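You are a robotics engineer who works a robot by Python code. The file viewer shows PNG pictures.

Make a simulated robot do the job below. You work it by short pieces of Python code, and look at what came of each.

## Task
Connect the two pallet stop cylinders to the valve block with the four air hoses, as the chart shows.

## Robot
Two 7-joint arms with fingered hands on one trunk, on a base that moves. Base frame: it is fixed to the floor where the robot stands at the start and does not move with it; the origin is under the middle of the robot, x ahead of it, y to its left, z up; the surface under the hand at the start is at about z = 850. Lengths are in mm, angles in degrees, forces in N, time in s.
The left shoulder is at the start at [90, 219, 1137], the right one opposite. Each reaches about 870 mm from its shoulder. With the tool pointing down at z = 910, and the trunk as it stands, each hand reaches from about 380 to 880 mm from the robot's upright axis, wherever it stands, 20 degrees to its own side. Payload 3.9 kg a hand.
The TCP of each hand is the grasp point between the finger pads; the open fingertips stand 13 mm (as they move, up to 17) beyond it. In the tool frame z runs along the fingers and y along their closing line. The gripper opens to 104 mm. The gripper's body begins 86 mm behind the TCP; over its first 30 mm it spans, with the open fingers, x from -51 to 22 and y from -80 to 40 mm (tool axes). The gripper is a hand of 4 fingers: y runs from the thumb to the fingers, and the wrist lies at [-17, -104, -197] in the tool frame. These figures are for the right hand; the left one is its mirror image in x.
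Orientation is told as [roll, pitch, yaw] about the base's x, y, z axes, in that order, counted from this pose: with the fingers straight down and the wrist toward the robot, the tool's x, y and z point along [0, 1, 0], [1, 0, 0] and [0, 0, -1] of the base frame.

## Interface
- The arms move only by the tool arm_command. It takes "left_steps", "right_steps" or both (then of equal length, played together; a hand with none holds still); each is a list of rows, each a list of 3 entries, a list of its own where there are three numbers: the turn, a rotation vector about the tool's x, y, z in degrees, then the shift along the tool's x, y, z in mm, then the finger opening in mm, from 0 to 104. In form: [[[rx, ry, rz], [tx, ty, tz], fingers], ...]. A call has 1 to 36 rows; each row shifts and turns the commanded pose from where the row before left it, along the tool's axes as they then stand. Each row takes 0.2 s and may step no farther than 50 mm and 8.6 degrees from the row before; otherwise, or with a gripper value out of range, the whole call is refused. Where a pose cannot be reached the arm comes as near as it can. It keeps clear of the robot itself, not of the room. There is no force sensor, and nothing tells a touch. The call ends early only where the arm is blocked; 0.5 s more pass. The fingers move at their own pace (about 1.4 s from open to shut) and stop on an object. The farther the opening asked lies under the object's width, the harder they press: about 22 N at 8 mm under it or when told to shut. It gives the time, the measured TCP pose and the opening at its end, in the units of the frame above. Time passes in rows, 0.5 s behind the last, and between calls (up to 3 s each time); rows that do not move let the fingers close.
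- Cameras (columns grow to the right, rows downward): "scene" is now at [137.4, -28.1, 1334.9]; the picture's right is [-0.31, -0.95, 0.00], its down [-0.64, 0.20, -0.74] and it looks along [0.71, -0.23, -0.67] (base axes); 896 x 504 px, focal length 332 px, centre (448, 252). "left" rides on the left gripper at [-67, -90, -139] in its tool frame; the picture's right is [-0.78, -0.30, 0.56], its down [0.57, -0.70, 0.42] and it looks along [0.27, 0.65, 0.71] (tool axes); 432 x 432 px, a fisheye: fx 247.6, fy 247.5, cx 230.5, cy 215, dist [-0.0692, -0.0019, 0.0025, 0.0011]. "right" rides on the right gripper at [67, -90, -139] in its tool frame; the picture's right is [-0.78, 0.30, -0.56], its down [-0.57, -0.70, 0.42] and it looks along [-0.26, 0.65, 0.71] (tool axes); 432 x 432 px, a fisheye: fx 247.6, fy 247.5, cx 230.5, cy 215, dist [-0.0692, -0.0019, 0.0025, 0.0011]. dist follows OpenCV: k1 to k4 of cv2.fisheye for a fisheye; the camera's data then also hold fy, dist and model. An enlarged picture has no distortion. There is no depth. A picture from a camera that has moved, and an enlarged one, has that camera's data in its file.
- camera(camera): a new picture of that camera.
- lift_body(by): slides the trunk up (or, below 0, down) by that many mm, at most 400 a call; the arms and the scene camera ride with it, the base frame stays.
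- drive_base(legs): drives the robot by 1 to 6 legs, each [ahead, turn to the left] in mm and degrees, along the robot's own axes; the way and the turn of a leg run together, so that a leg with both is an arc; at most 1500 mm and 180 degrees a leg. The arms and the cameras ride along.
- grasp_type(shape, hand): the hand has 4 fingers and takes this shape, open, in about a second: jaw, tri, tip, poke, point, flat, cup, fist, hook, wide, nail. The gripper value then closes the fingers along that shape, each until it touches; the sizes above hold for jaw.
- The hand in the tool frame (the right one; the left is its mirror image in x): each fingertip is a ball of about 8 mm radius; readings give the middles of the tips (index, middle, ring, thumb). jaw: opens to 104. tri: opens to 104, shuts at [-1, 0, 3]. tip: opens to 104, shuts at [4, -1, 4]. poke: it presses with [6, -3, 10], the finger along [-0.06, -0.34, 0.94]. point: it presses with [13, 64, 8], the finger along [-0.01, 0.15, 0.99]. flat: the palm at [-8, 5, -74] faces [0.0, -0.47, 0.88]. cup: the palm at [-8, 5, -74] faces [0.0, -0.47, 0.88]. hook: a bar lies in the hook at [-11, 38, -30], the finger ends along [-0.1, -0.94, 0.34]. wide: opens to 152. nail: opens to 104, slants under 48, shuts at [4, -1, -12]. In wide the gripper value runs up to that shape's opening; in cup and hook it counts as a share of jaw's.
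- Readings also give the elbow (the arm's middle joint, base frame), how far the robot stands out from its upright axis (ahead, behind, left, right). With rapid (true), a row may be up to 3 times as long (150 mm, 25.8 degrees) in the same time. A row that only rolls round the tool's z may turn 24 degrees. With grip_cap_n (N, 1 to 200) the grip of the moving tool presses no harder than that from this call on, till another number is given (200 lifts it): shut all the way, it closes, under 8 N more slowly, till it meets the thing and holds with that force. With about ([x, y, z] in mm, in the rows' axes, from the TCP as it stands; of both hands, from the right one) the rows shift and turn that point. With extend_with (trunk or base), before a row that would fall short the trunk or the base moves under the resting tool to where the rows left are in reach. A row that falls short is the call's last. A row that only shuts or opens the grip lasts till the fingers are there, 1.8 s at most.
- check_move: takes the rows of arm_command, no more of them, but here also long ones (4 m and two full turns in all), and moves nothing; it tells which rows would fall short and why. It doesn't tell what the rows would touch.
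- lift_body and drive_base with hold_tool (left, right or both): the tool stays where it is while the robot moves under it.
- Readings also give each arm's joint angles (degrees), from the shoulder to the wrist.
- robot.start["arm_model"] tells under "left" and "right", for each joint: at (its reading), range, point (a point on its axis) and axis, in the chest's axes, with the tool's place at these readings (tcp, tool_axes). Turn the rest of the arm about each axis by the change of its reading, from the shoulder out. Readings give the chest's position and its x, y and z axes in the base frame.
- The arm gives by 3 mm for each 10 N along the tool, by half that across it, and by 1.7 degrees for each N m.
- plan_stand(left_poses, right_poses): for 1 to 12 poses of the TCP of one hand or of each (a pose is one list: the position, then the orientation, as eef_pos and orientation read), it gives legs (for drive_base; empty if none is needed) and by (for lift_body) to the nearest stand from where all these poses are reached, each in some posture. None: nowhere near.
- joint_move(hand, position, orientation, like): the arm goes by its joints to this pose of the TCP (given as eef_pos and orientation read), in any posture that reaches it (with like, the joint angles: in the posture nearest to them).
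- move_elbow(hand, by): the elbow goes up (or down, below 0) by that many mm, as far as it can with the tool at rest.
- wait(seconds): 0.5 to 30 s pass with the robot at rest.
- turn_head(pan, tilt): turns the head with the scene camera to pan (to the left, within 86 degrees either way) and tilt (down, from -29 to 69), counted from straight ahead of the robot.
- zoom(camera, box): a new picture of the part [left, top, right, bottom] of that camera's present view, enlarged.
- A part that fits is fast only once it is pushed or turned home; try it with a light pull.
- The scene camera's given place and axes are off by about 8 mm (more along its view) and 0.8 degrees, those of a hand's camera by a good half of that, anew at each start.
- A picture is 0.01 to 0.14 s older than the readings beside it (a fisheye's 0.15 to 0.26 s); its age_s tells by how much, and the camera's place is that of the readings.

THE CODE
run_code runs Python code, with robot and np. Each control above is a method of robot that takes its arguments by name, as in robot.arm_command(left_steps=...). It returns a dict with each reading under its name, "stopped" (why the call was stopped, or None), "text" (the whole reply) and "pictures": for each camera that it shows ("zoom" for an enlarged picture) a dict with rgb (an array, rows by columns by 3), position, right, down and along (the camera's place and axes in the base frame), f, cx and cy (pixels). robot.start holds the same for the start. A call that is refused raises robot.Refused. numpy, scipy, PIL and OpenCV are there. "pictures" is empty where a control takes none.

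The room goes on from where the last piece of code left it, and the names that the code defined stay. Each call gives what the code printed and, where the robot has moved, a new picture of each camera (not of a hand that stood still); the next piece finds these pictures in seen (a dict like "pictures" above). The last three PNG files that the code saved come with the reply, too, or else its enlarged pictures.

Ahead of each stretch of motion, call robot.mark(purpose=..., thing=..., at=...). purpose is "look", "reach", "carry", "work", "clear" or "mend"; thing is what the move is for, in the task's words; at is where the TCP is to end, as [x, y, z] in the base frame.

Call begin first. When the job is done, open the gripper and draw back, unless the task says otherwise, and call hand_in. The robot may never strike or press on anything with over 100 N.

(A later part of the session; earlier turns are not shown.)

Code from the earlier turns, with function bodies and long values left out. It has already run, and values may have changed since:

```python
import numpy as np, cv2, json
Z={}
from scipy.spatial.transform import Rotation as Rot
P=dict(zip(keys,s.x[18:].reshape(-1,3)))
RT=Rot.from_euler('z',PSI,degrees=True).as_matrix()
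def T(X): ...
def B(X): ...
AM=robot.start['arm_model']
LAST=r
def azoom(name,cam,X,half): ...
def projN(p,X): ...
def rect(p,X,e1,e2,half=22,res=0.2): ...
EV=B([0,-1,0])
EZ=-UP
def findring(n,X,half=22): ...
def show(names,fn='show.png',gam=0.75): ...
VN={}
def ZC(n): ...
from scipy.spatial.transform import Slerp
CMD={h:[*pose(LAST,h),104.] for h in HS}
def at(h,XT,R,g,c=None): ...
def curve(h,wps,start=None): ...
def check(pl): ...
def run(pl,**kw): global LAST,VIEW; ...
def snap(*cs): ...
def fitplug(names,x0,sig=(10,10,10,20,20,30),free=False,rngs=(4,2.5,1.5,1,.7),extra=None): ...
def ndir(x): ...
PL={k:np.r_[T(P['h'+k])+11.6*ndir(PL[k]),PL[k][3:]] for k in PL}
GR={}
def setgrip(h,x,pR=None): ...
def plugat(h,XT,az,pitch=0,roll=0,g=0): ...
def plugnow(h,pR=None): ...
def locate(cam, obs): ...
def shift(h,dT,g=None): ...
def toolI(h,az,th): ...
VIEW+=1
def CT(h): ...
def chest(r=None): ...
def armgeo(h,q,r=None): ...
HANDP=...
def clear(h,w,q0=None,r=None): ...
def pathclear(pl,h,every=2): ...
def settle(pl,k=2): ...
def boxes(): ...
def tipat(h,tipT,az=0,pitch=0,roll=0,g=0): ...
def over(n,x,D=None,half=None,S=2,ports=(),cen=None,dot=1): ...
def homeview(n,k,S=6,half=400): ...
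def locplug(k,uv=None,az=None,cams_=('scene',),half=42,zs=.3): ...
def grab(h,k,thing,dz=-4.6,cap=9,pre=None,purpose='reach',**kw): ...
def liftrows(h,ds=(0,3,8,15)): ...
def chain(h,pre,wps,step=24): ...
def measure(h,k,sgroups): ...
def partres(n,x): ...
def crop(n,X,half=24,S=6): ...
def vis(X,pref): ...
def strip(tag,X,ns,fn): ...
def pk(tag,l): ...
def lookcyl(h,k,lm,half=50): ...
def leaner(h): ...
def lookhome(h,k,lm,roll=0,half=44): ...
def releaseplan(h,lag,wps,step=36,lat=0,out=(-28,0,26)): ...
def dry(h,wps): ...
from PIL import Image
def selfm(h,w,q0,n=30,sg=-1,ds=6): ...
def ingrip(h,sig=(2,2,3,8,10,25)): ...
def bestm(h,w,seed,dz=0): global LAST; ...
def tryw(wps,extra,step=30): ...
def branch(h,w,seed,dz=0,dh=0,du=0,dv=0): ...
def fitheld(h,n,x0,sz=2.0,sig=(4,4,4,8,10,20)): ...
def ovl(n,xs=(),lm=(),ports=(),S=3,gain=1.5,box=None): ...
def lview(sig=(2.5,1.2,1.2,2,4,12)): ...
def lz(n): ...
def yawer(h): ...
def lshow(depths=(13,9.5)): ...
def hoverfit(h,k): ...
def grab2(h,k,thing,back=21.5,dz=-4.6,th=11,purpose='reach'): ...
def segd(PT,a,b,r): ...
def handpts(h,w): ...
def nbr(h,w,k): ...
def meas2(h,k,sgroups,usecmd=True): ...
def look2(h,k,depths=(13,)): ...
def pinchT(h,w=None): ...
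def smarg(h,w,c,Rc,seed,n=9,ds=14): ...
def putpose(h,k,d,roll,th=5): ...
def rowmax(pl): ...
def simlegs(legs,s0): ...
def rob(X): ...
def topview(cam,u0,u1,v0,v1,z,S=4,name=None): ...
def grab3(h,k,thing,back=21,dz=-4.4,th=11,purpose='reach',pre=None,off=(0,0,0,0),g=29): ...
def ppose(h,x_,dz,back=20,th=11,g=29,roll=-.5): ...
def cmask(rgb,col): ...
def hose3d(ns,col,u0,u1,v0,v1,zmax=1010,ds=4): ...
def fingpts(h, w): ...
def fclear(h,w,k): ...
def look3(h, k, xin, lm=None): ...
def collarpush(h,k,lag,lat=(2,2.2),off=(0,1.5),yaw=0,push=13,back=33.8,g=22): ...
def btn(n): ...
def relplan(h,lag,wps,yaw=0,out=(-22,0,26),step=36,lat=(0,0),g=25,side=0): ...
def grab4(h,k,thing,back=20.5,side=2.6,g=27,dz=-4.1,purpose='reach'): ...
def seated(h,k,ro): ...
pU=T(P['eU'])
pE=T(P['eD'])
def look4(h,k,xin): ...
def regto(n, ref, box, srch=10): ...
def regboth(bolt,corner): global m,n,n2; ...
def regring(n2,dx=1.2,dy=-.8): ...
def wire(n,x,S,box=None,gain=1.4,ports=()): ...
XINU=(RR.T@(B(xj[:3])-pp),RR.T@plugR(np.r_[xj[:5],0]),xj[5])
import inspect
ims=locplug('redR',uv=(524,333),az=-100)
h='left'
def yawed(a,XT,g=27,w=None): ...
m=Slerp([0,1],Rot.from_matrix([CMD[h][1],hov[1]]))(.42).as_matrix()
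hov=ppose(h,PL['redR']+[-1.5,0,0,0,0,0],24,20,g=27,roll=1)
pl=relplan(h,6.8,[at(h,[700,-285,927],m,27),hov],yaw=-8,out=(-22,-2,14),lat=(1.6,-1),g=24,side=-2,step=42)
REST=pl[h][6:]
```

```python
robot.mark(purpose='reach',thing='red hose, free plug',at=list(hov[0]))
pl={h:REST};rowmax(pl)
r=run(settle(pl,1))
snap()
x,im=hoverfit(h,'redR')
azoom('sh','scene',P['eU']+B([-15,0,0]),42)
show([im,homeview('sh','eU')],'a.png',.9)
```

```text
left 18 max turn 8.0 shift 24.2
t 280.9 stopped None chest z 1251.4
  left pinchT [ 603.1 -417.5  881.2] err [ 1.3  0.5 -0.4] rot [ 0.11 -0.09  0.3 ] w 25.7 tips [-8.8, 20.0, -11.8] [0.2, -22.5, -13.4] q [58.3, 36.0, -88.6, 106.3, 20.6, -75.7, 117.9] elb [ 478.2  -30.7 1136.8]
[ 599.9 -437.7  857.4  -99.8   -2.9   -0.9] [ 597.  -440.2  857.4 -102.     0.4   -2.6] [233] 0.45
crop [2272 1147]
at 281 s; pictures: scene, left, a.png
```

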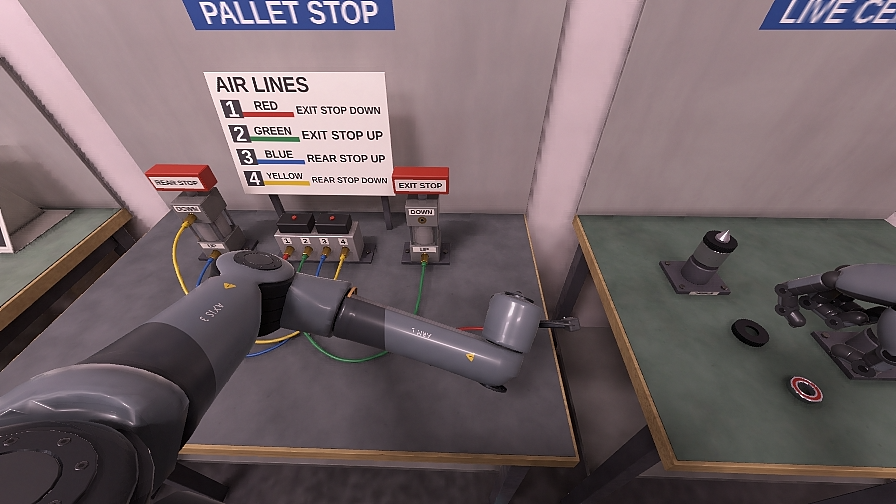

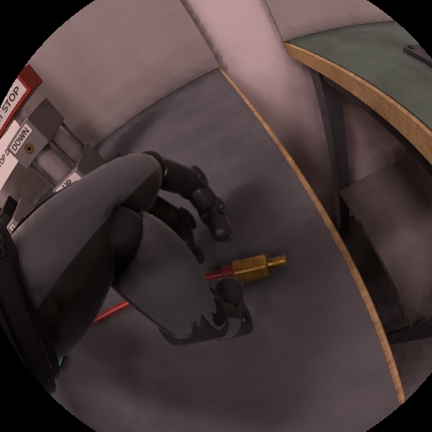

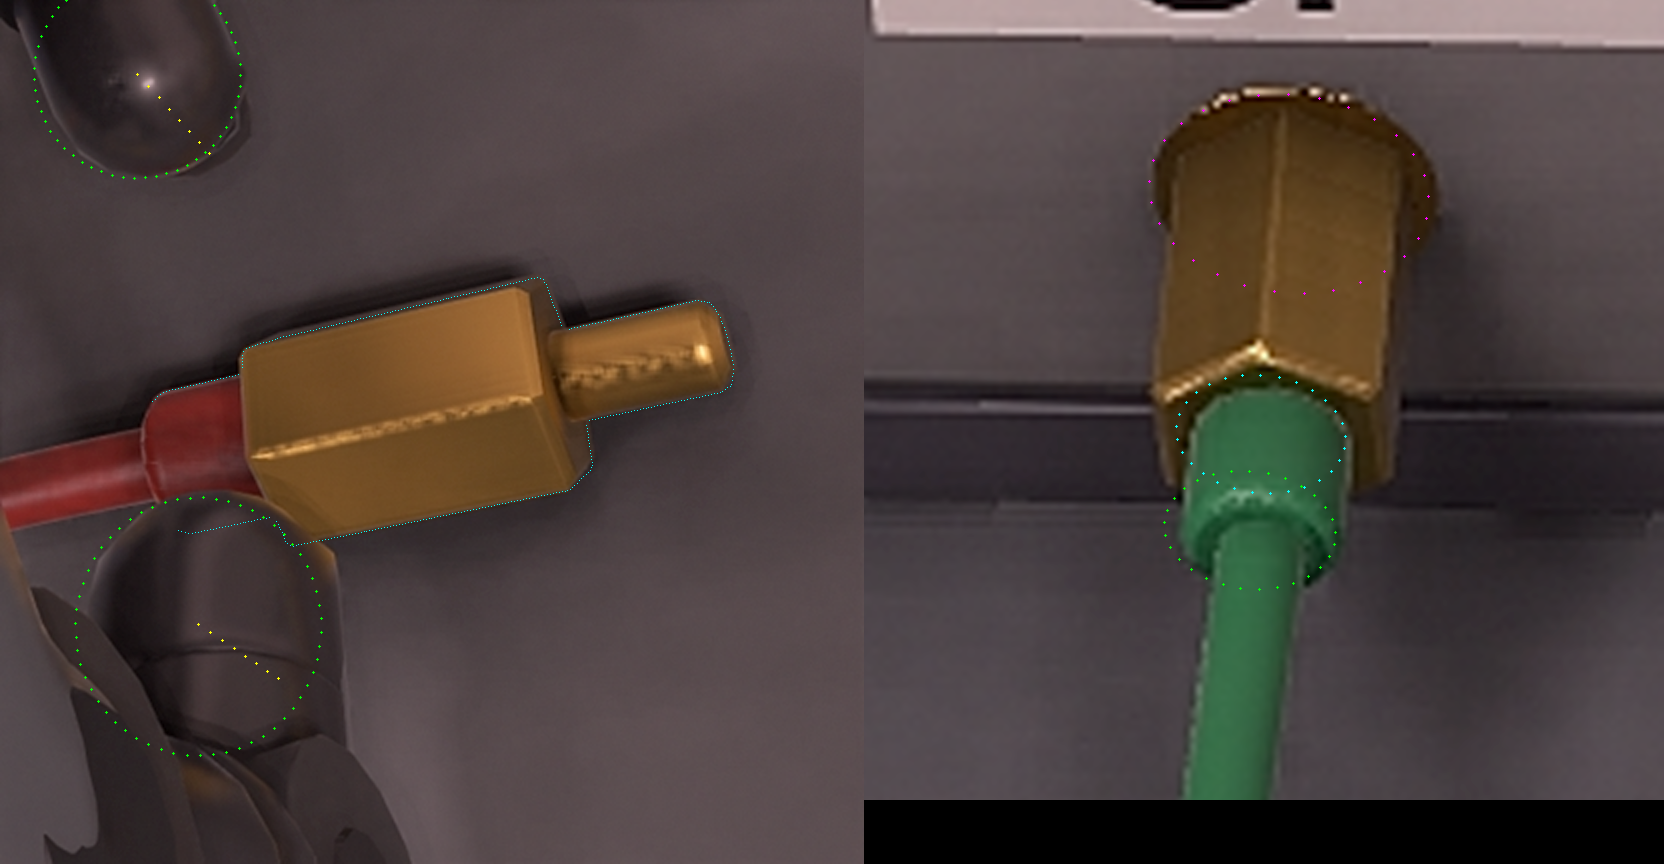

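```python
PL['redR']=np.r_[x[:2]+[.4,.3],857.4,-101.5,0,x[5]]
xg=grab4(h,'redR','red hose, free plug')
```

```text
t 283.0 stopped None chest z 1250.6
  left pinchT [ 598.3 -420.1  858.2] err [-0.6 -0.9  4.7] rot [ 0.02 -0.4   0.33] w 15.6 tips [-7.6, 12.3, -12.5] [-1.8, -18.4, -13.5] q [57.4, 34.9, -90.9, 103.7, 18.3, -72.5, 118.5] elb [ 474.1  -33.  1130.4]
t 283.9 stopped None chest z 1250.6
  left pinchT [ 598.  -420.1  857.1] err [-0.9 -0.8  3.6] rot [-0.09 -0.3   0.23] w 12.1 tips [-8.4, 8.9, -14.8] [0.1, -16.2, -13.8] q [57.4, 34.8, -90.9, 103.7, 18.3, -72.3, 118.5] elb [ 474.1  -34.6 1131.3]
[ 591.8 -437.1  854.3 -105.4    1.   -48.5] [256] 0.48
  tips in plug frame [array([-18.3,  12.6,   2.5]), array([-18.4, -13.9,   0.3])] origin in tool [-21.3  -8.7  -9.8] dir [-0.936 -0.308  0.17 ] roll -48.5
at 284 s; pictures: scene, left, a.png
```

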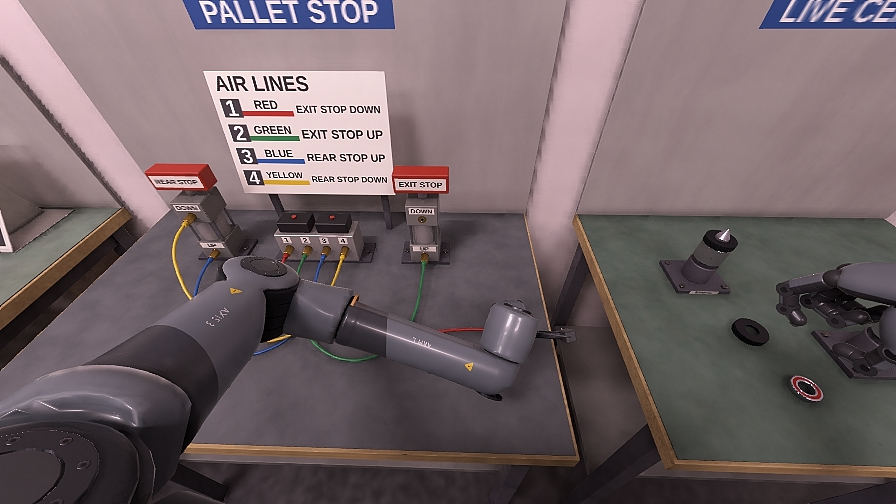

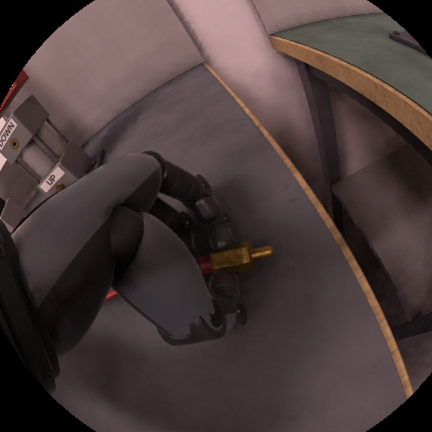

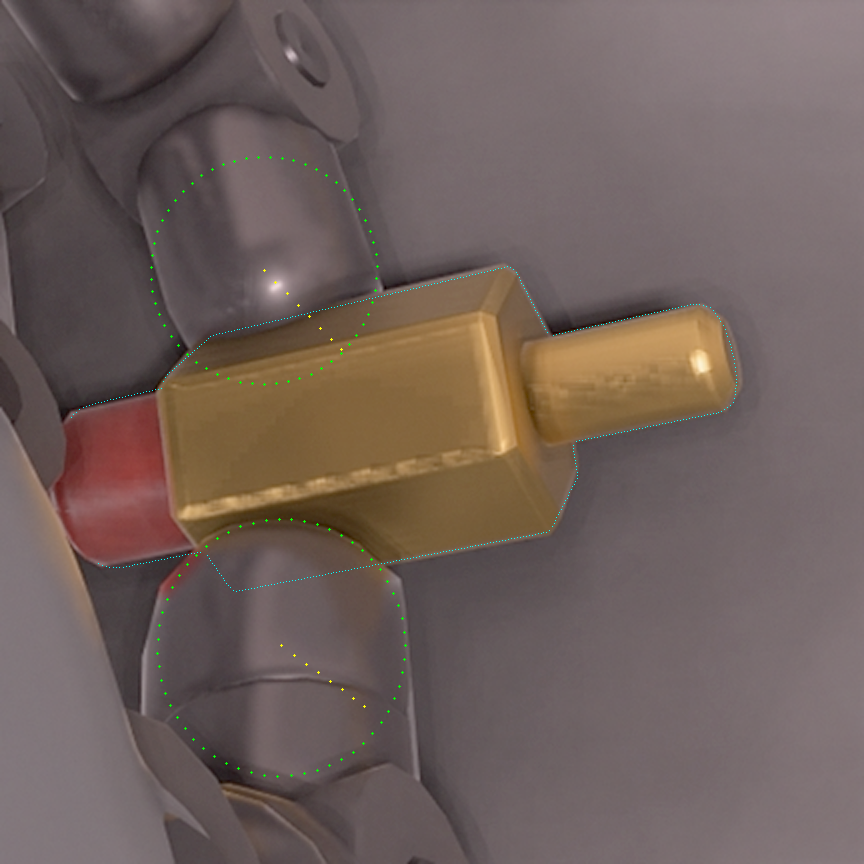

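```python
print(GR[h]);q0=np.array([66,13,-70,35,50,-104,155.])
c_,Rc_=chest(None)
for roll in (4,0,-6,-10,-16,-22):
    o=[]
    for du in (-26,0,10):
        w=plugat(h,pE+[du,0,0],0,1,roll);cl=clear(h,w,q0);m=smarg(h,w,c_,Rc_,q0)
        print(roll,du,pinchT(h,w),'cam',T(w[0]+w[1]@CT(h)[0]).round(0),cl[1:],'marg %.1f'%m[0],m[1].round(0),m[2])
print(HANDP.shape)
```

```text
(array([-21.3,  -8.7,  -9.8]), array([[-0.9, -0.3, -0.2],
       [-0.3,  1. , -0. ],
       [ 0.2,  0. , -1. ]]), np.float64(-48.489138854915964))
4 -26 [ 759.4 -206.3  994.9] cam [ 817. -279. 1119.] (np.float64(3.3), 'arm', (56.6, 'ehead'), 'cam', (18.4, 'ehead'), 'hand', (26.5, 'eup')) marg -3.3 [  76.   35.  -80.   71.   69. -115.  172.] -3.300566872398158
4 0 [ 785.4 -206.3  994.9] cam [ 843. -279. 1119.] (np.float64(0.0), 'arm', (31.4, 'ehead'), 'cam', (18.4, 'ehead'), 'hand', (1.6, 'eup')) marg 7.3 [ 105.   19. -136.   58.  120.  -86.  165.] 8
4 10 [ 795.4 -206.3  994.9] cam [ 853. -279. 1119.] (np.float64(0.0), 'arm', (21.9, 'ehead'), 'cam', (19.4, 'ehead'), 'hand', (-4.6, 'eup')) marg 9.8 [ 104.   17. -137.   53.  121.  -87.  162.] 7
0 -26 [ 759.4 -206.3  994.7] cam [ 817. -271. 1124.] (np.float64(1.3), 'arm', (57.1, 'ehead'), 'cam', (19.3, 'ehead'), 'hand', (26.4, 'eup')) marg -1.3 [  74.   37.  -76.   73.   68. -114.  172.] -1.3045714440968146
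0 0 [ 785.4 -206.3  994.7] cam [ 843. -271. 1124.] (np.float64(0.0), 'arm', (31.9, 'ehead'), 'cam', (19.3, 'ehead'), 'hand', (1.4, 'eup')) marg 8.0 [ 107.   21. -137.   61.  122.  -82.  164.] 9
0 10 [ 795.4 -206.3  994.7] cam [ 853. -271. 1124.] (np.float64(0.0), 'arm', (22.7, 'ehead'), 'cam', (19.4, 'ehead'), 'hand', (-4.8, 'eup')) marg 9.7 [ 105.   20. -135.   57.  121.  -84.  162.] 9
-6 -26 [ 759.4 -206.3  994.5] cam [ 817. -257. 1130.] (np.float64(0.4), 'arm', (58.5, 'ehead'), 'cam', (24.2, 'ehead'), 'hand', (26.2, 'eup')) marg 6.0 [ 114.   25. -141.   74.  128.  -73.  166.] 2
-6 0 [ 785.4 -206.3  994.5] cam [ 843. -257. 1130.] (np.float64(0.0), 'arm', (34.3, 'ehead'), 'cam', (24.2, 'ehead'), 'hand', (0.9, 'eup')) marg 9.1 [ 109.   25. -137.   65.  125.  -77.  163.] 10
-6 10 [ 795.4 -206.3  994.5] cam [ 853. -257. 1130.] (np.float64(0.0), 'arm', (25.0, 'ehead'), 'cam', (24.2, 'ehead'), 'hand', (-5.5, 'eup')) marg 9.9 [ 106.   25. -133.   61.  121.  -80.  162.] 9
-10 -26 [ 759.4 -206.4  994.4] cam [ 817. -248. 1133.] (np.float64(0.2), 'arm', (59.5, 'ehead'), 'cam', (27.8, 'ehead'), 'hand', (25.9, 'eup')) marg 6.8 [ 115.   28. -140.   76.  129.  -70.  165.] 2
-10 0 [ 785.4 -206.4  994.4] cam [ 843. -248. 1133.] (np.float64(0.0), 'arm', (35.7, 'ehead'), 'cam', (27.8, 'ehead'), 'hand', (0.8, 'eup')) marg 8.4 [ 108.   29. -132.   68.  122.  -76.  164.] 10
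-10 10 [ 795.4 -206.4  994.4] cam [ 853. -248. 1133.] (np.float64(0.0), 'arm', (26.9, 'ehead'), 'cam', (27.9, 'ehead'), 'hand', (-6.1, 'eup')) marg 10.9 [ 108.   26. -136.   63.  126.  -75.  160.] 10
-16 -26 [ 759.4 -206.5  994.2] cam [ 817. -233. 1136.] (np.float64(0.0), 'arm', (60.8, 'ehead'), 'cam', (32.2, 'ehead'), 'hand', (25.6, 'eup')) marg 7.0 [ 114.   34. -136.   80.  126.  -67.  165.] 3
-16 0 [ 785.4 -206.5  994.2] cam [ 843. -233. 1136.] (np.float64(0.0), 'arm', (37.9, 'ehead'), 'cam', (32.2, 'ehead'), 'hand', (0.5, 'eup')) marg 11.1 [ 110.   32. -134.   71.  126.  -70.  161.] 11
-16 10 [ 795.4 -206.5  994.2] cam [ 853. -233. 1136.] (np.float64(0.0), 'arm', (29.7, 'ehead'), 'cam', (32.2, 'ehead'), 'hand', (-6.8, 'eup')) marg 11.2 [ 107.   33. -129.   67.  122.  -73.  161.] 11
-22 -26 [ 759.5 -206.6  994. ] cam [ 817. -218. 1138.] (np.float64(0.0), 'arm', (61.7, 'ehead'), 'cam', (34.9, 'ehead'), 'hand', (25.4, 'eup')) marg 7.3 [ 112.   40. -131.   83.  123.  -65.  165.] 5
-22 0 [ 785.5 -206.6  994. ] cam [ 843. -218. 1138.] (np.float64(0.0), 'arm', (39.4, 'ehead'), 'cam', (34.9, 'ehead'), 'hand', (-0.2, 'eup')) marg 11.4 [ 109.   38. -129.   74.  123.  -68.  161.] 11
-22 10 [ 795.5 -206.6  994. ] cam [ 853. -218. 1138.] (np.float64(0.0), 'arm', (32.0, 'ehead'), 'cam', (35.1, 'ehead'), 'hand', (-6.7, 'eup')) marg 14.5 [ 109.   35. -132.   69.  127.  -68.  157.] 12
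(58, 3)
at 284 s; pictures: none, as the robot has not moved
```

```python
ROLL=-18
def carry(roll=ROLL,end=-26,step=30,dv=0,dz=0):
    wps=[plugat(h,[612,-418,905],-98,1,-2),plugat(h,[690,-318,965],-66,1,roll*.5),plugat(h,[752,-238,991],-27,1,roll*.9),plugat(h,pE+[end,dv,dz],0,1,roll)]
    return settle(chain(h,liftrows(h,(1,4,9,15)),wps,step))
for roll in (-12,-18):
    pl=carry(roll,step=36);rowmax(pl);pathclear(pl,h,1)
    full={h:pl[h]+[plugat(h,pE+[d,0,0],0,1,roll) for d in (-13,0)]}
    print(len(full[h]));check(full)
```

```text
left 28 max turn 7.0 shift 30.5
clear {'arm': (60.0, 'ehead'), 'cam': (29.4, 'ehead'), 'hand': (25.8, 'eup')} ik err 0 end q [  62.   38.  -57.   79.   59. -115.  168.]
30
every row is in reach
left fingertips at the last pose, as now bent (base frame): [[732.0, -344.0, 996.0], [709.0, -351.0, 1035.0], [690.0, -356.0, 1041.0], [728.0, -369.0, 1000.0]]
left 28 max turn 7.0 shift 30.1
clear {'arm': (61.2, 'ehead'), 'cam': (33.2, 'ehead'), 'hand': (25.5, 'eup')} ik err 0 end q [  61.   42.  -55.   82.   63. -111.  168.]
30
every row is in reach
left fingertips at the last pose, as now bent (base frame): [[732.0, -344.0, 994.0], [710.0, -347.0, 1034.0], [690.0, -351.0, 1041.0], [727.0, -369.0, 1001.0]]
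at 284 s; pictures: scene
```

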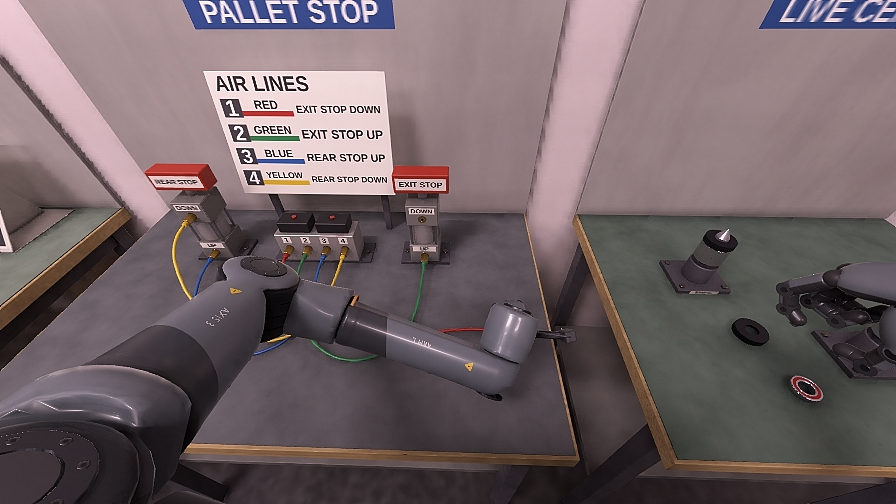

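```python
pl=carry(-18,step=34,dv=-1,dz=-.5);rowmax(pl)
robot.mark(purpose='carry',thing='red hose plug to exit stop DOWN port',at=list(pl[h][-1][0]))
r=run(pl,grip_cap_n=20)
snap()
x,n,s_=meas2(h,'eD',None)
```

```text
left 29 max turn 6.7 shift 28.6
t 289.9 stopped None chest z 1253.7
  left pinchT [ 759.8 -205.5  995.5] err [0.5 2.  1.8] rot [ 0.18 -0.51 -0.05] w 10.9 tips [-7.9, 11.3, -12.2] [0.1, -16.2, -13.8] q [61.0, 41.7, -55.6, 82.7, 62.9, -110.6, 168.7] elb [ 485.   -10.9 1178.5]
hand cam [ 778.5 -208.3  994.5    2.6    7.2 -123.5] [198] 0.39 tip-port [-13.2   0.7   0.7]
  tips in plug frame [array([-18.8,  13.8,  -2.4]), array([-18.3, -13.4,   7. ])] origin in tool [-21.6  -7.5  -9.7] dir [-0.953 -0.298  0.054] roll -123.5
held fit [ 778.7 -208.5  995.7    2.7    7.6 -123.9] [203] 0.53
  tips in plug frame [array([-19.1,  14. ,  -3.4]), array([-18.7, -13.1,   6. ])] origin in tool [-21.8  -8.1 -10.7] dir [-0.953 -0.298  0.047] roll -123.9
tip-port [-13.    0.5   2. ]
at 290 s; pictures: scene, left, a.png
```

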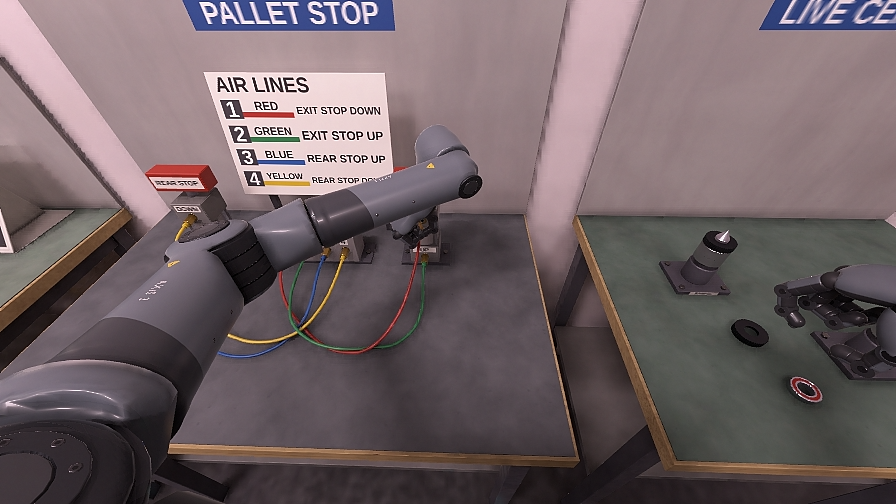

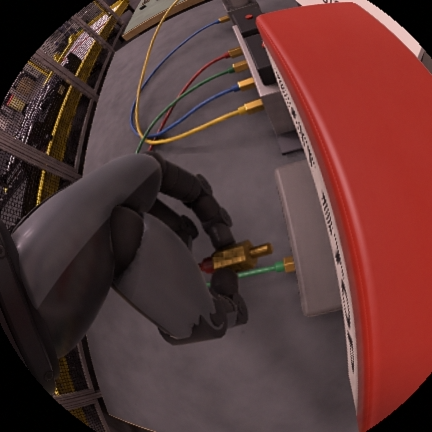

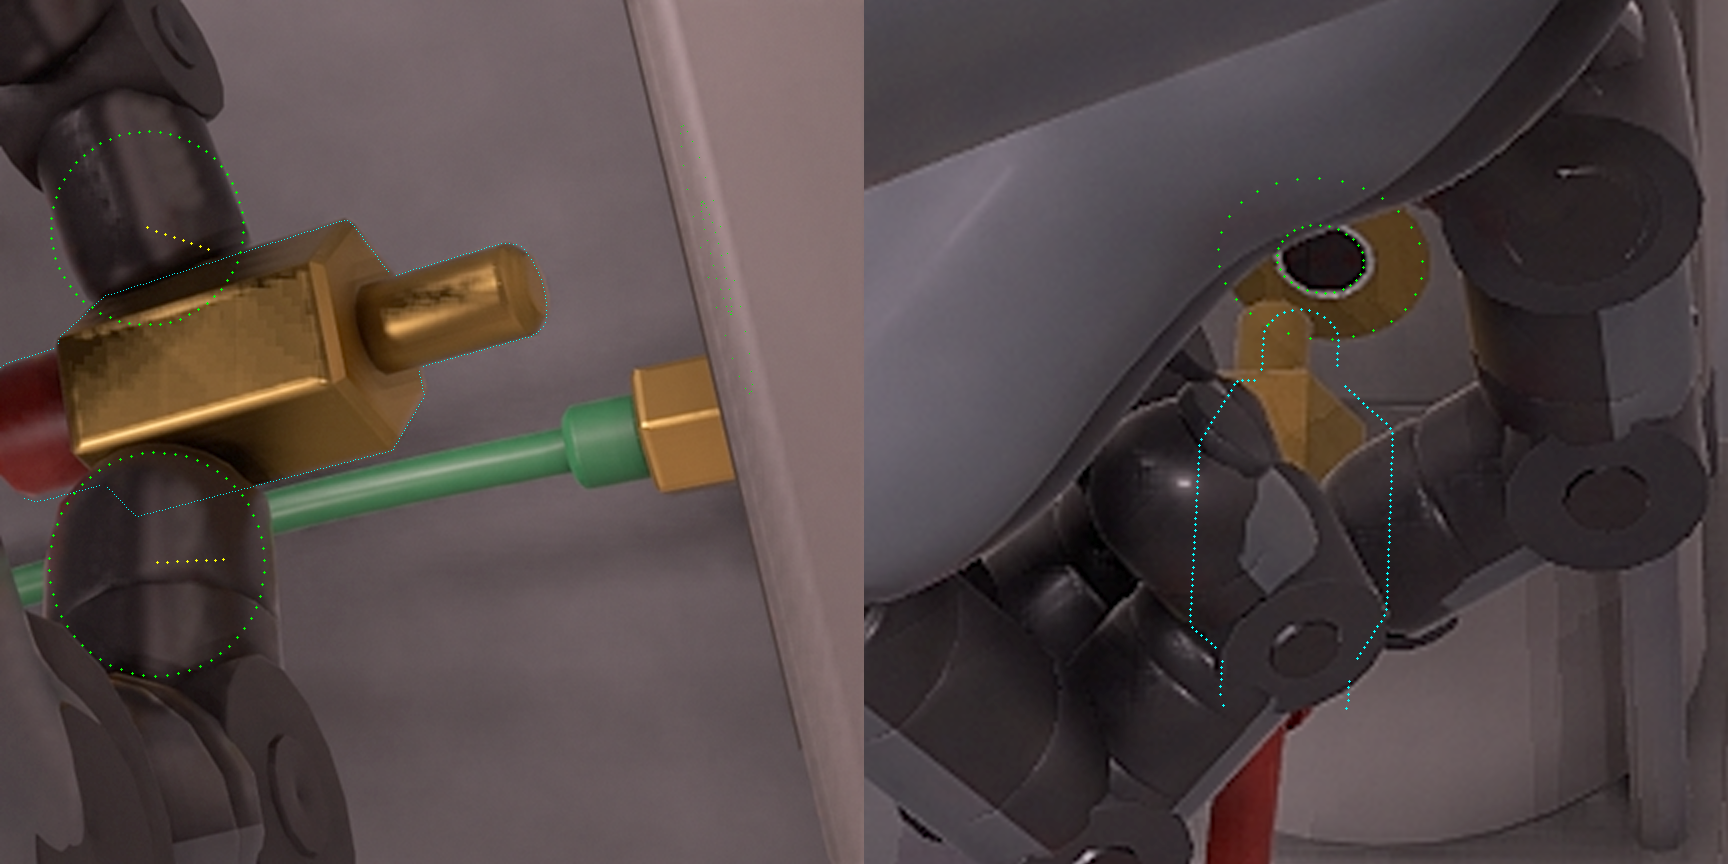

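```python
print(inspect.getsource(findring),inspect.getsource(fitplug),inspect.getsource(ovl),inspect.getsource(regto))
xh=x.copy();nl=n
n2='r%ds'%VIEW;azoom(n2,'right',B(pE+[-15,0,0]),36);VN[('right',VIEW)]=VN[('right',88)].copy()
c_=np.clip(projN(ZC(n2),B(pE+[-15,0,0])).astype(int),44,388)
b=ovl(n2,[(xh,(0,255,255))],[],['eD'],S=10,gain=1.6,box=(c_[0]-43,c_[1]-43,c_[0]+44,c_[1]+44))[:864,:864]
b2=ovl(n2,[],[],['eD','eU'],S=2,gain=1.6)[:864,:864]
Image.fromarray(np.hstack([b,b2])).save('a.png')
print('right cam',T(ZC(n2)['position']),'scene',T(ZC(s_)['position']))
```

```text
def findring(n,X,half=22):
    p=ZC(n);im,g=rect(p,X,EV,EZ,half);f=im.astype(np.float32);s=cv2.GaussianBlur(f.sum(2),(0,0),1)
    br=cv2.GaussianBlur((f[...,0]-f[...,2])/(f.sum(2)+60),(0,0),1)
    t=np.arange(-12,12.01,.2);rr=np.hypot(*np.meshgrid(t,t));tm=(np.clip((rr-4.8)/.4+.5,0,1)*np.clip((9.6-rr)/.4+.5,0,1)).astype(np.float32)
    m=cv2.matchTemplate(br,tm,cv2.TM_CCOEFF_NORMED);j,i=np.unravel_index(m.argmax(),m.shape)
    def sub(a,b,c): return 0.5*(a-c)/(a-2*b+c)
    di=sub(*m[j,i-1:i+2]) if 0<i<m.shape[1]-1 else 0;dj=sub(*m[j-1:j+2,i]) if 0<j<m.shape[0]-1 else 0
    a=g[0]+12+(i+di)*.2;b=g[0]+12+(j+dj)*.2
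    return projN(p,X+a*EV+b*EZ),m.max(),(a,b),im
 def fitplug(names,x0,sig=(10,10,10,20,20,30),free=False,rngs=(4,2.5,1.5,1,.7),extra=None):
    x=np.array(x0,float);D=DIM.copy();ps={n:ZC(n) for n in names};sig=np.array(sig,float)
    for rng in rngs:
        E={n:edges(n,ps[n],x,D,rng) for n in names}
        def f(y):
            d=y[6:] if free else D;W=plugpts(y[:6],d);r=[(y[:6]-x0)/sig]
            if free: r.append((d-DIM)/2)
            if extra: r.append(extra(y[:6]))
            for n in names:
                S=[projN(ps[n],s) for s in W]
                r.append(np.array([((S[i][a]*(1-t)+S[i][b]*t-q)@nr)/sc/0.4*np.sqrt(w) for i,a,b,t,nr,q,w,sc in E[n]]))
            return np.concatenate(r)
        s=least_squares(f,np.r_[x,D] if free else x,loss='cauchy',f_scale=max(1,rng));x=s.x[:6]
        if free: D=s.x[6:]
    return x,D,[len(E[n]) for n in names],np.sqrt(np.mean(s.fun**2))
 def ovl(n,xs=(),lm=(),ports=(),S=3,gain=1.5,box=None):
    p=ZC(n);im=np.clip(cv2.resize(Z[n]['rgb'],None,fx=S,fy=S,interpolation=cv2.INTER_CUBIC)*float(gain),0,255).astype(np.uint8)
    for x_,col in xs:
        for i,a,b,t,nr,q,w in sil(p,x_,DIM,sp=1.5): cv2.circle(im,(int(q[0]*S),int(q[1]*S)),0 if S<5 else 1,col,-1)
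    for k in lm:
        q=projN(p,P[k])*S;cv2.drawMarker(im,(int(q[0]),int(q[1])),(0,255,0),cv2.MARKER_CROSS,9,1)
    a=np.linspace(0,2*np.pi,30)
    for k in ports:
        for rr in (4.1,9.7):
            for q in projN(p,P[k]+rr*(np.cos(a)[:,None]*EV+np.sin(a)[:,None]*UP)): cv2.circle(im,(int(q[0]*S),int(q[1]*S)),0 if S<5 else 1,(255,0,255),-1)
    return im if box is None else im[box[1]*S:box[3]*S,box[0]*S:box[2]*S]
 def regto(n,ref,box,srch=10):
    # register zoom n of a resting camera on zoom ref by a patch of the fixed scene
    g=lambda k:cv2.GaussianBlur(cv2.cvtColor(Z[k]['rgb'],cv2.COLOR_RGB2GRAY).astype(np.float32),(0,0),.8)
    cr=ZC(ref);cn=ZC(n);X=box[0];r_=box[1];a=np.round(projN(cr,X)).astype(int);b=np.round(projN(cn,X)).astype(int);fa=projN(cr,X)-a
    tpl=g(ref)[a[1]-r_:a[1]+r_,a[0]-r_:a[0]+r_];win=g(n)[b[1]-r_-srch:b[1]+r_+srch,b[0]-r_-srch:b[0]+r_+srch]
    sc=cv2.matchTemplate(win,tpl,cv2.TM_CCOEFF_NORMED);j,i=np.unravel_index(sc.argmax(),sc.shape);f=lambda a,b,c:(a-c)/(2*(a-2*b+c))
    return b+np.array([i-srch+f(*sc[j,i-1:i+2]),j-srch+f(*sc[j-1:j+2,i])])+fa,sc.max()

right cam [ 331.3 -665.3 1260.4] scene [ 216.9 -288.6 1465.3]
at 290 s; pictures: a.png
```

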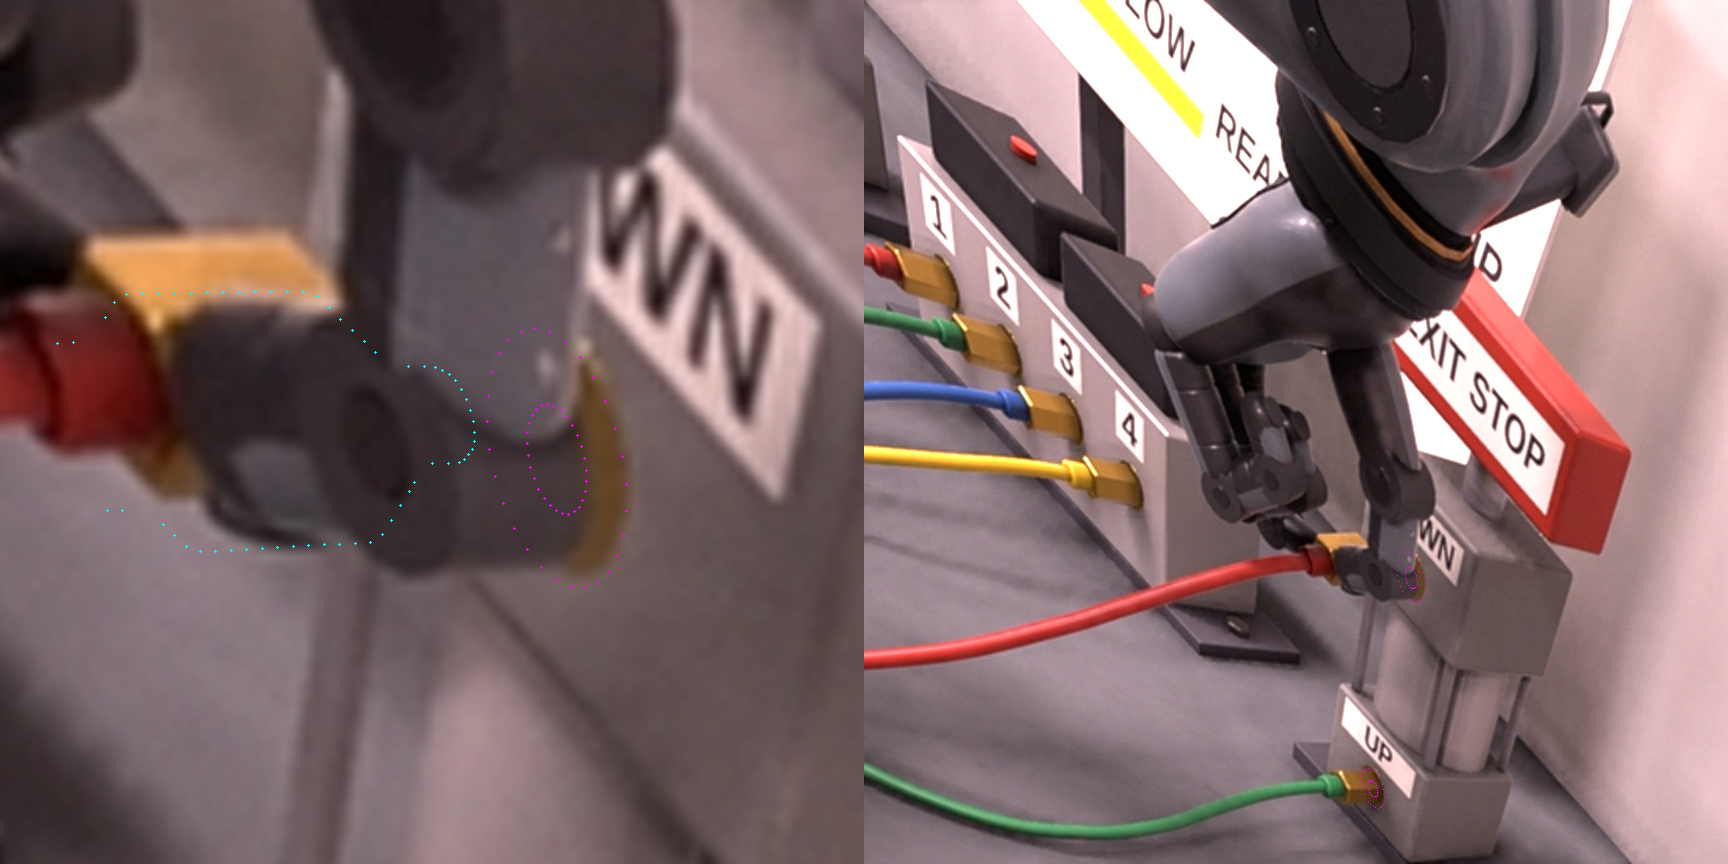

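```python
def bore(n,k,show_=False):
    # centre of the port's bright chamfer ring in a rectified view
    p=ZC(n);im,g=rect(p,P[k],EV,EZ,12);f=im.astype(np.float32);s=cv2.GaussianBlur(f[...,2],(0,0),.8);st=g[1]-g[0];best=(-1e9,)
    a=np.linspace(0,2*np.pi,48,endpoint=False)
    from scipy.ndimage import map_coordinates as mc
    for da in np.arange(-3,3.01,.1):
        for db in np.arange(-3,3.01,.1):
            sm=lambda rr:mc(s,[(db+rr*np.sin(a)-g[0])/st,(da+rr*np.cos(a)-g[0])/st],order=1)
            v=np.mean(np.clip(sm(4.35)-.5*sm(3.4)-.5*sm(5.3),0,60))
            if v>best[0]:best=(v,da,db)
    print('bore',np.round(best,2));return projN(p,P[k]+best[1]*EV+best[2]*EZ)
print(EV,EZ)
uv=bore(s_,'eD');locate('scene',[(s_,P['eD'],uv)]);bore(s_,'eD')
obs=[]
for k in ('boltER','pERt'):
    try:
        uv,s=regto(n2,'r88s',(P[k],16));print(k,uv,projN(ZC(n2),P[k]),s)
    except Exception as e: print(k,e)
y0=xh+[0,3,2.5,0,0,0]
a=over(s_,y0,half=432,S=4,ports=['eD'])
b=ovl(n2,[(y0,(0,255,255))],[],['eD'],S=10,gain=1.6,box=(c_[0]-43,c_[1]-43,c_[0]+44,c_[1]+44))[:864,:864]
Image.fromarray(np.hstack([a,b])).save('a.png')
```

```text
[-0.2 -1.   0. ] [-0. -0. -1.]
bore [46.   0.5  0.1]
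VN ('scene', 100) [-0.22 -0.04 -0.02  0.   -0.02 -0.  ] res [-0. -0.]
bore [46.  0.  0.]
boltER OpenCV(4.12.0) /io/opencv/modules/imgproc/src/templmatch.cpp:1179: error: (-215:Assertion failed) _img.size().height <= _templ.size().height && _img.size().width <= _templ.size().width in function 'matchTemplate'

pERt OpenCV(4.12.0) /io/opencv/modules/imgproc/src/templmatch.cpp:1179: error: (-215:Assertion failed) _img.size().height <= _templ.size().height && _img.size().width <= _templ.size().width in function 'matchTemplate'
at 290 s; pictures: a.png
```

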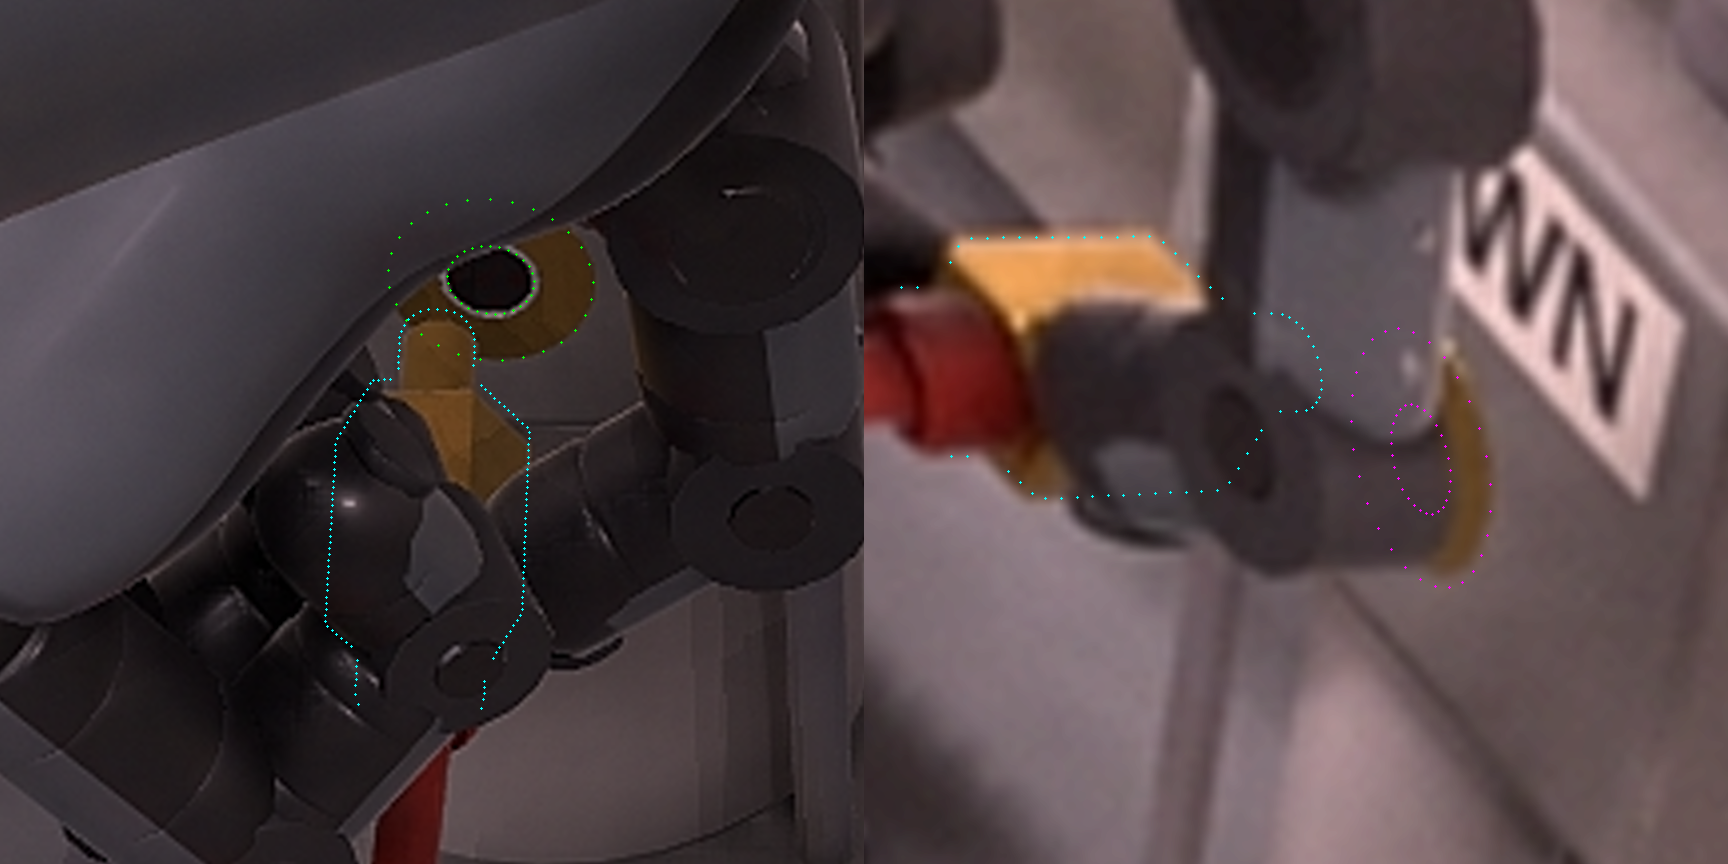

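```python
def regright():
    n3='r%du'%VIEW;azoom(n3,'right',B(pU+[-15,0,0]),36);VN[('right',VIEW)]=VN[('right',88)].copy();obs=[]
    for k in ('boltER','pERt'):
        uv,s=regto(n3,'r88s',(P[k],16));obs.append((n3,P[k],uv))
    locate('right',obs)
regright()
def shiftfit(x0,names,sig=(2,2,2,1,1,2)):
    x,D,ne,e=fitplug(names,x0,sig=sig,rngs=(1.5,1,.7));print(names,x,ne,round(e,2),'tip-port',x[:3]+13*ndir(x)-pE);return x
y=shiftfit(xh+[-.5,3,2,0,0,0],[s_,n2])
def two(y,s_,n2):
    c_=np.clip(projN(ZC(n2),B(pE+[-15,0,0])).astype(int),44,388);d_=projN(ZC(s_),B(pE+[-12,0,0])).astype(int)
    a=ovl(s_,[(y,(0,255,255))],[],['eD'],S=8,gain=1.9,box=(d_[0]-54,d_[1]-54,d_[0]+54,d_[1]+54))
    b=ovl(n2,[(y,(0,255,255))],[],['eD'],S=10,gain=1.6,box=(c_[0]-43,c_[1]-43,c_[0]+44,c_[1]+44))[:864,:864]
    Image.fromarray(np.hstack([a,b])).save('a.png')
two(y,s_,n2)
# the block's top edges in the hand camera
def edgeview(n,S=2):
    p=ZC(n);im=np.clip(cv2.resize(Z[n]['rgb'],None,fx=S,fy=S,interpolation=cv2.INTER_CUBIC)*1.3,0,255).astype(np.uint8)
    for s in np.linspace(0,1,30):
        for XT in ([pE[0]+1,pE[1]-36+72*s,1031],[pE[0]+1+20*s,pE[1]-36,1031],[pE[0]+1+20*s,pE[1]+36,1031]):
            q=projN(p,B(XT))*S;cv2.circle(im,(int(q[0]),int(q[1])),1,(0,255,0),-1)
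    return im
m='l%dp'%VIEW;azoom(m,h,B([pE[0],pE[1],1031]),95);Image.fromarray(edgeview(m)).save('b.png')
```

```text
VN ('right', 100) [ 0.39 -0.1   0.12  0.02  0.03  0.01] res [-0.6 -0.8  0.7  0.7]
['s100f', 'r100s'] [ 777.5 -205.6  997.8    2.2    7.2 -124. ] [21, 3] 0.28 tip-port [-14.1   3.3   4.1]
at 290 s; pictures: a.png, b.png
```

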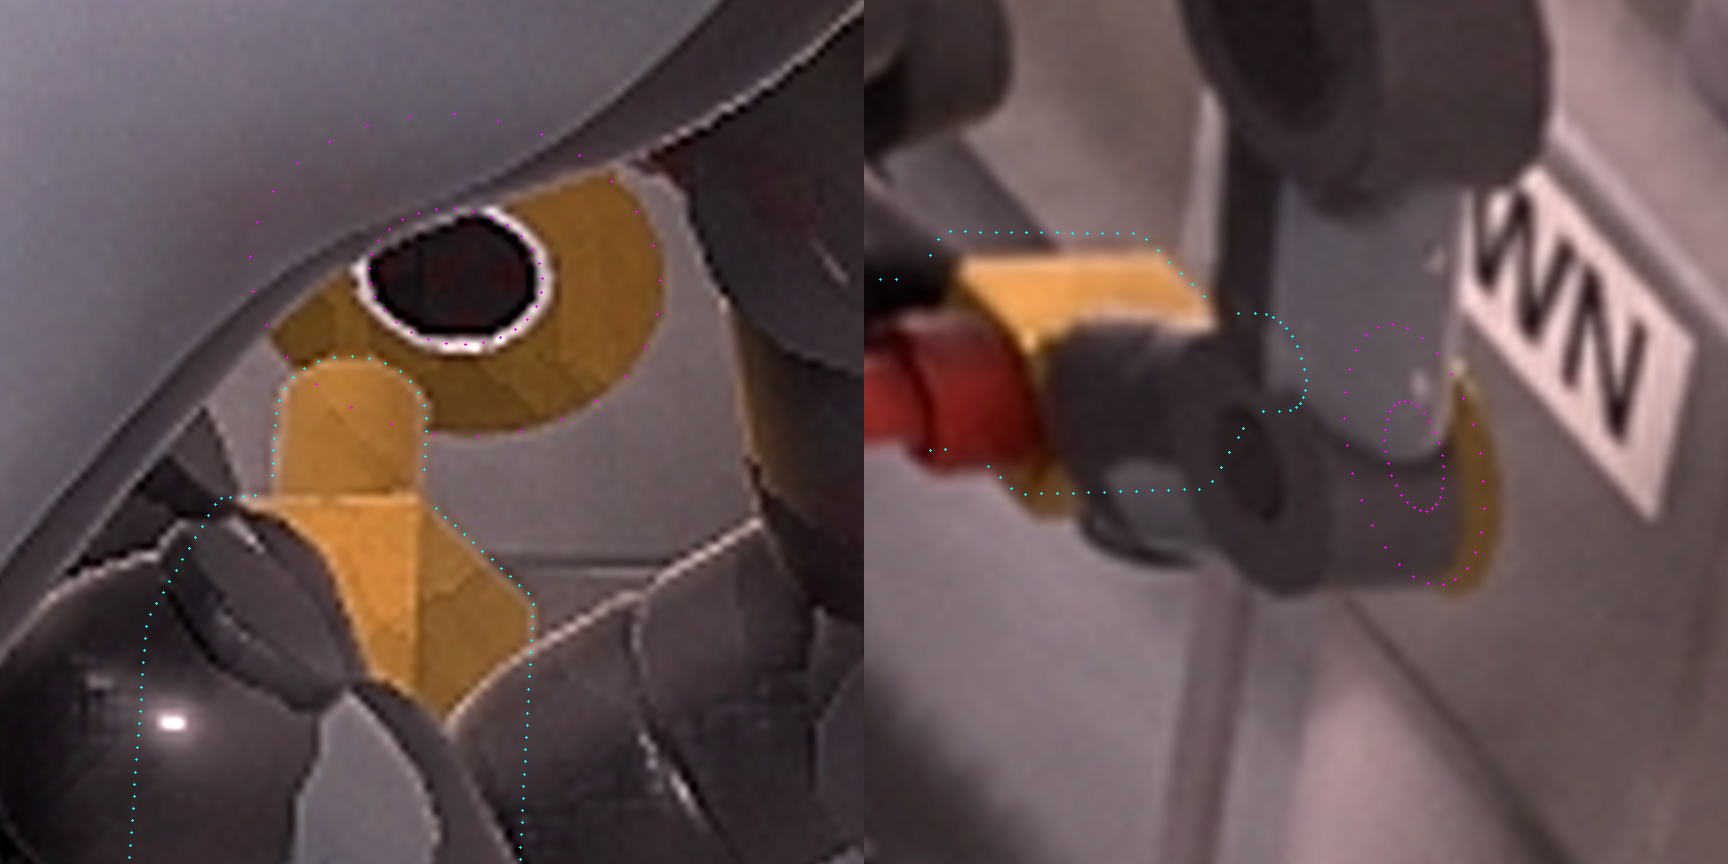

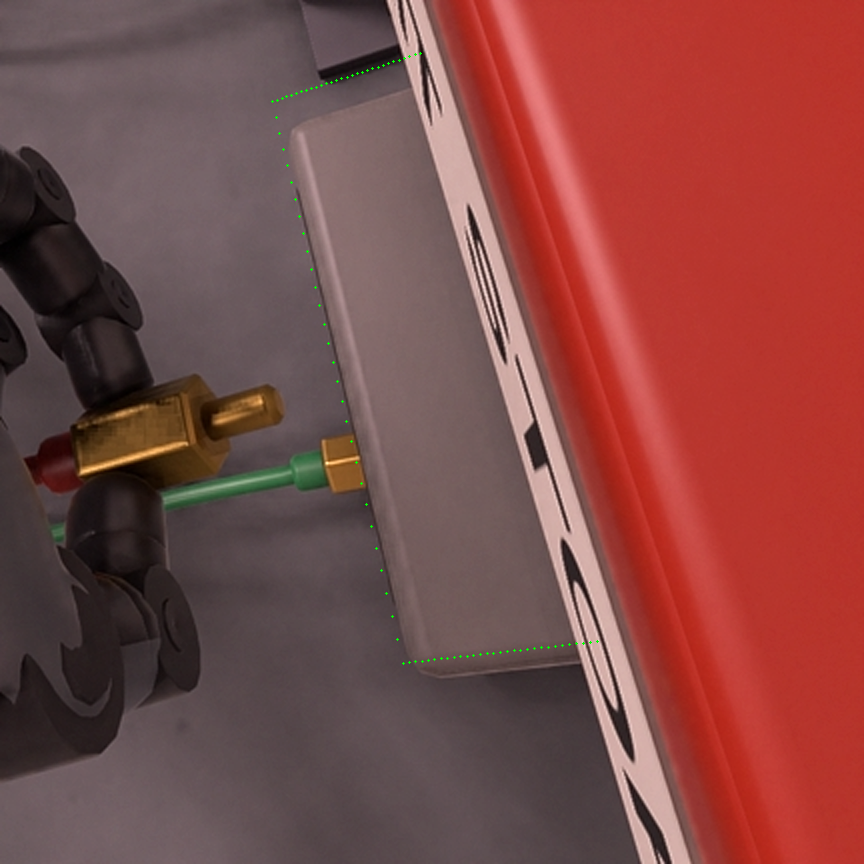

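```python
setgrip(h,xh);OFF=np.array([-.7,2.9,1.7])
print(plugnow(h))
q0=LAST[h+'_joint angles']
for pt in (1.5,4):
    ws=[tipat(h,pE+[d,0,0]-OFF,0,pt,0) for d in (-4,7.5,13)]
    for w in ws: print(pt,pinchT(h,w),clear(h,w,q0),'thumb-index',T(w[1]@(np.array(LAST[h+'_fingertips'][3])-np.array(LAST[h+'_fingertips'][0]))))
print(np.degrees(Rot.from_matrix(RT.T@ws[0][1]@CMD[h][1].T@RT).as_rotvec()))
```

```text
[ 778.7 -208.5  995.7    2.7    7.6 -123.9]
1.5 [ 769.  -209.4  993.4] (array([ 86.4,  44.5, -92.1,  73.5,  95.1, -93.3, 163.6]), np.float64(0.0), 'arm', (41.3, 'ehead'), 'cam', (24.8, 'ehead'), 'hand', (14.7, 'eup')) thumb-index [  0.2 -27.1   9.4]
1.5 [ 780.5 -209.4  993.4] (array([ 86. ,  42.3, -91.4,  68.8,  94.5, -93.8, 161.2]), np.float64(0.0), 'arm', (31.8, 'ehead'), 'cam', (24.9, 'ehead'), 'hand', (4.5, 'eup')) thumb-index [  0.2 -27.1   9.4]
1.5 [ 786.  -209.4  993.4] (array([ 85.7,  41.2, -90.9,  66.5,  94. , -94.2, 160. ]), np.float64(0.0), 'arm', (27.8, 'ehead'), 'cam', (25.5, 'ehead'), 'hand', (1.4, 'eup')) thumb-index [  0.2 -27.1   9.4]
4 [ 769.  -209.4  991.9] (array([  74.8,   44.6,  -74.9,   76.5,   80.3, -100.8,  165.5]), np.float64(0.0), 'arm', (45.9, 'ehead'), 'cam', (26.8, 'ehead'), 'hand', (16.3, 'eup')) thumb-index [ -0.2 -27.1   9.4]
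4 [ 780.5 -209.4  991.9] (array([ 78.1,  43.3, -79.4,  72.3,  83.3, -98.3, 163.6]), np.float64(0.0), 'arm', (35.7, 'ehead'), 'cam', (26.8, 'ehead'), 'hand', (5.6, 'eup')) thumb-index [ -0.2 -27.1   9.4]
4 [ 786.  -209.4  991.9] (array([ 79. ,  42.4, -80.6,  70.1,  84. , -97.6, 162.5]), np.float64(0.0), 'arm', (31.2, 'ehead'), 'cam', (26.9, 'ehead'), 'hand', (1.7, 'eup')) thumb-index [ -0.2 -27.1   9.4]
[-0.1  3.6 -2.7]
at 290 s; pictures: none, as the robot has not moved
```

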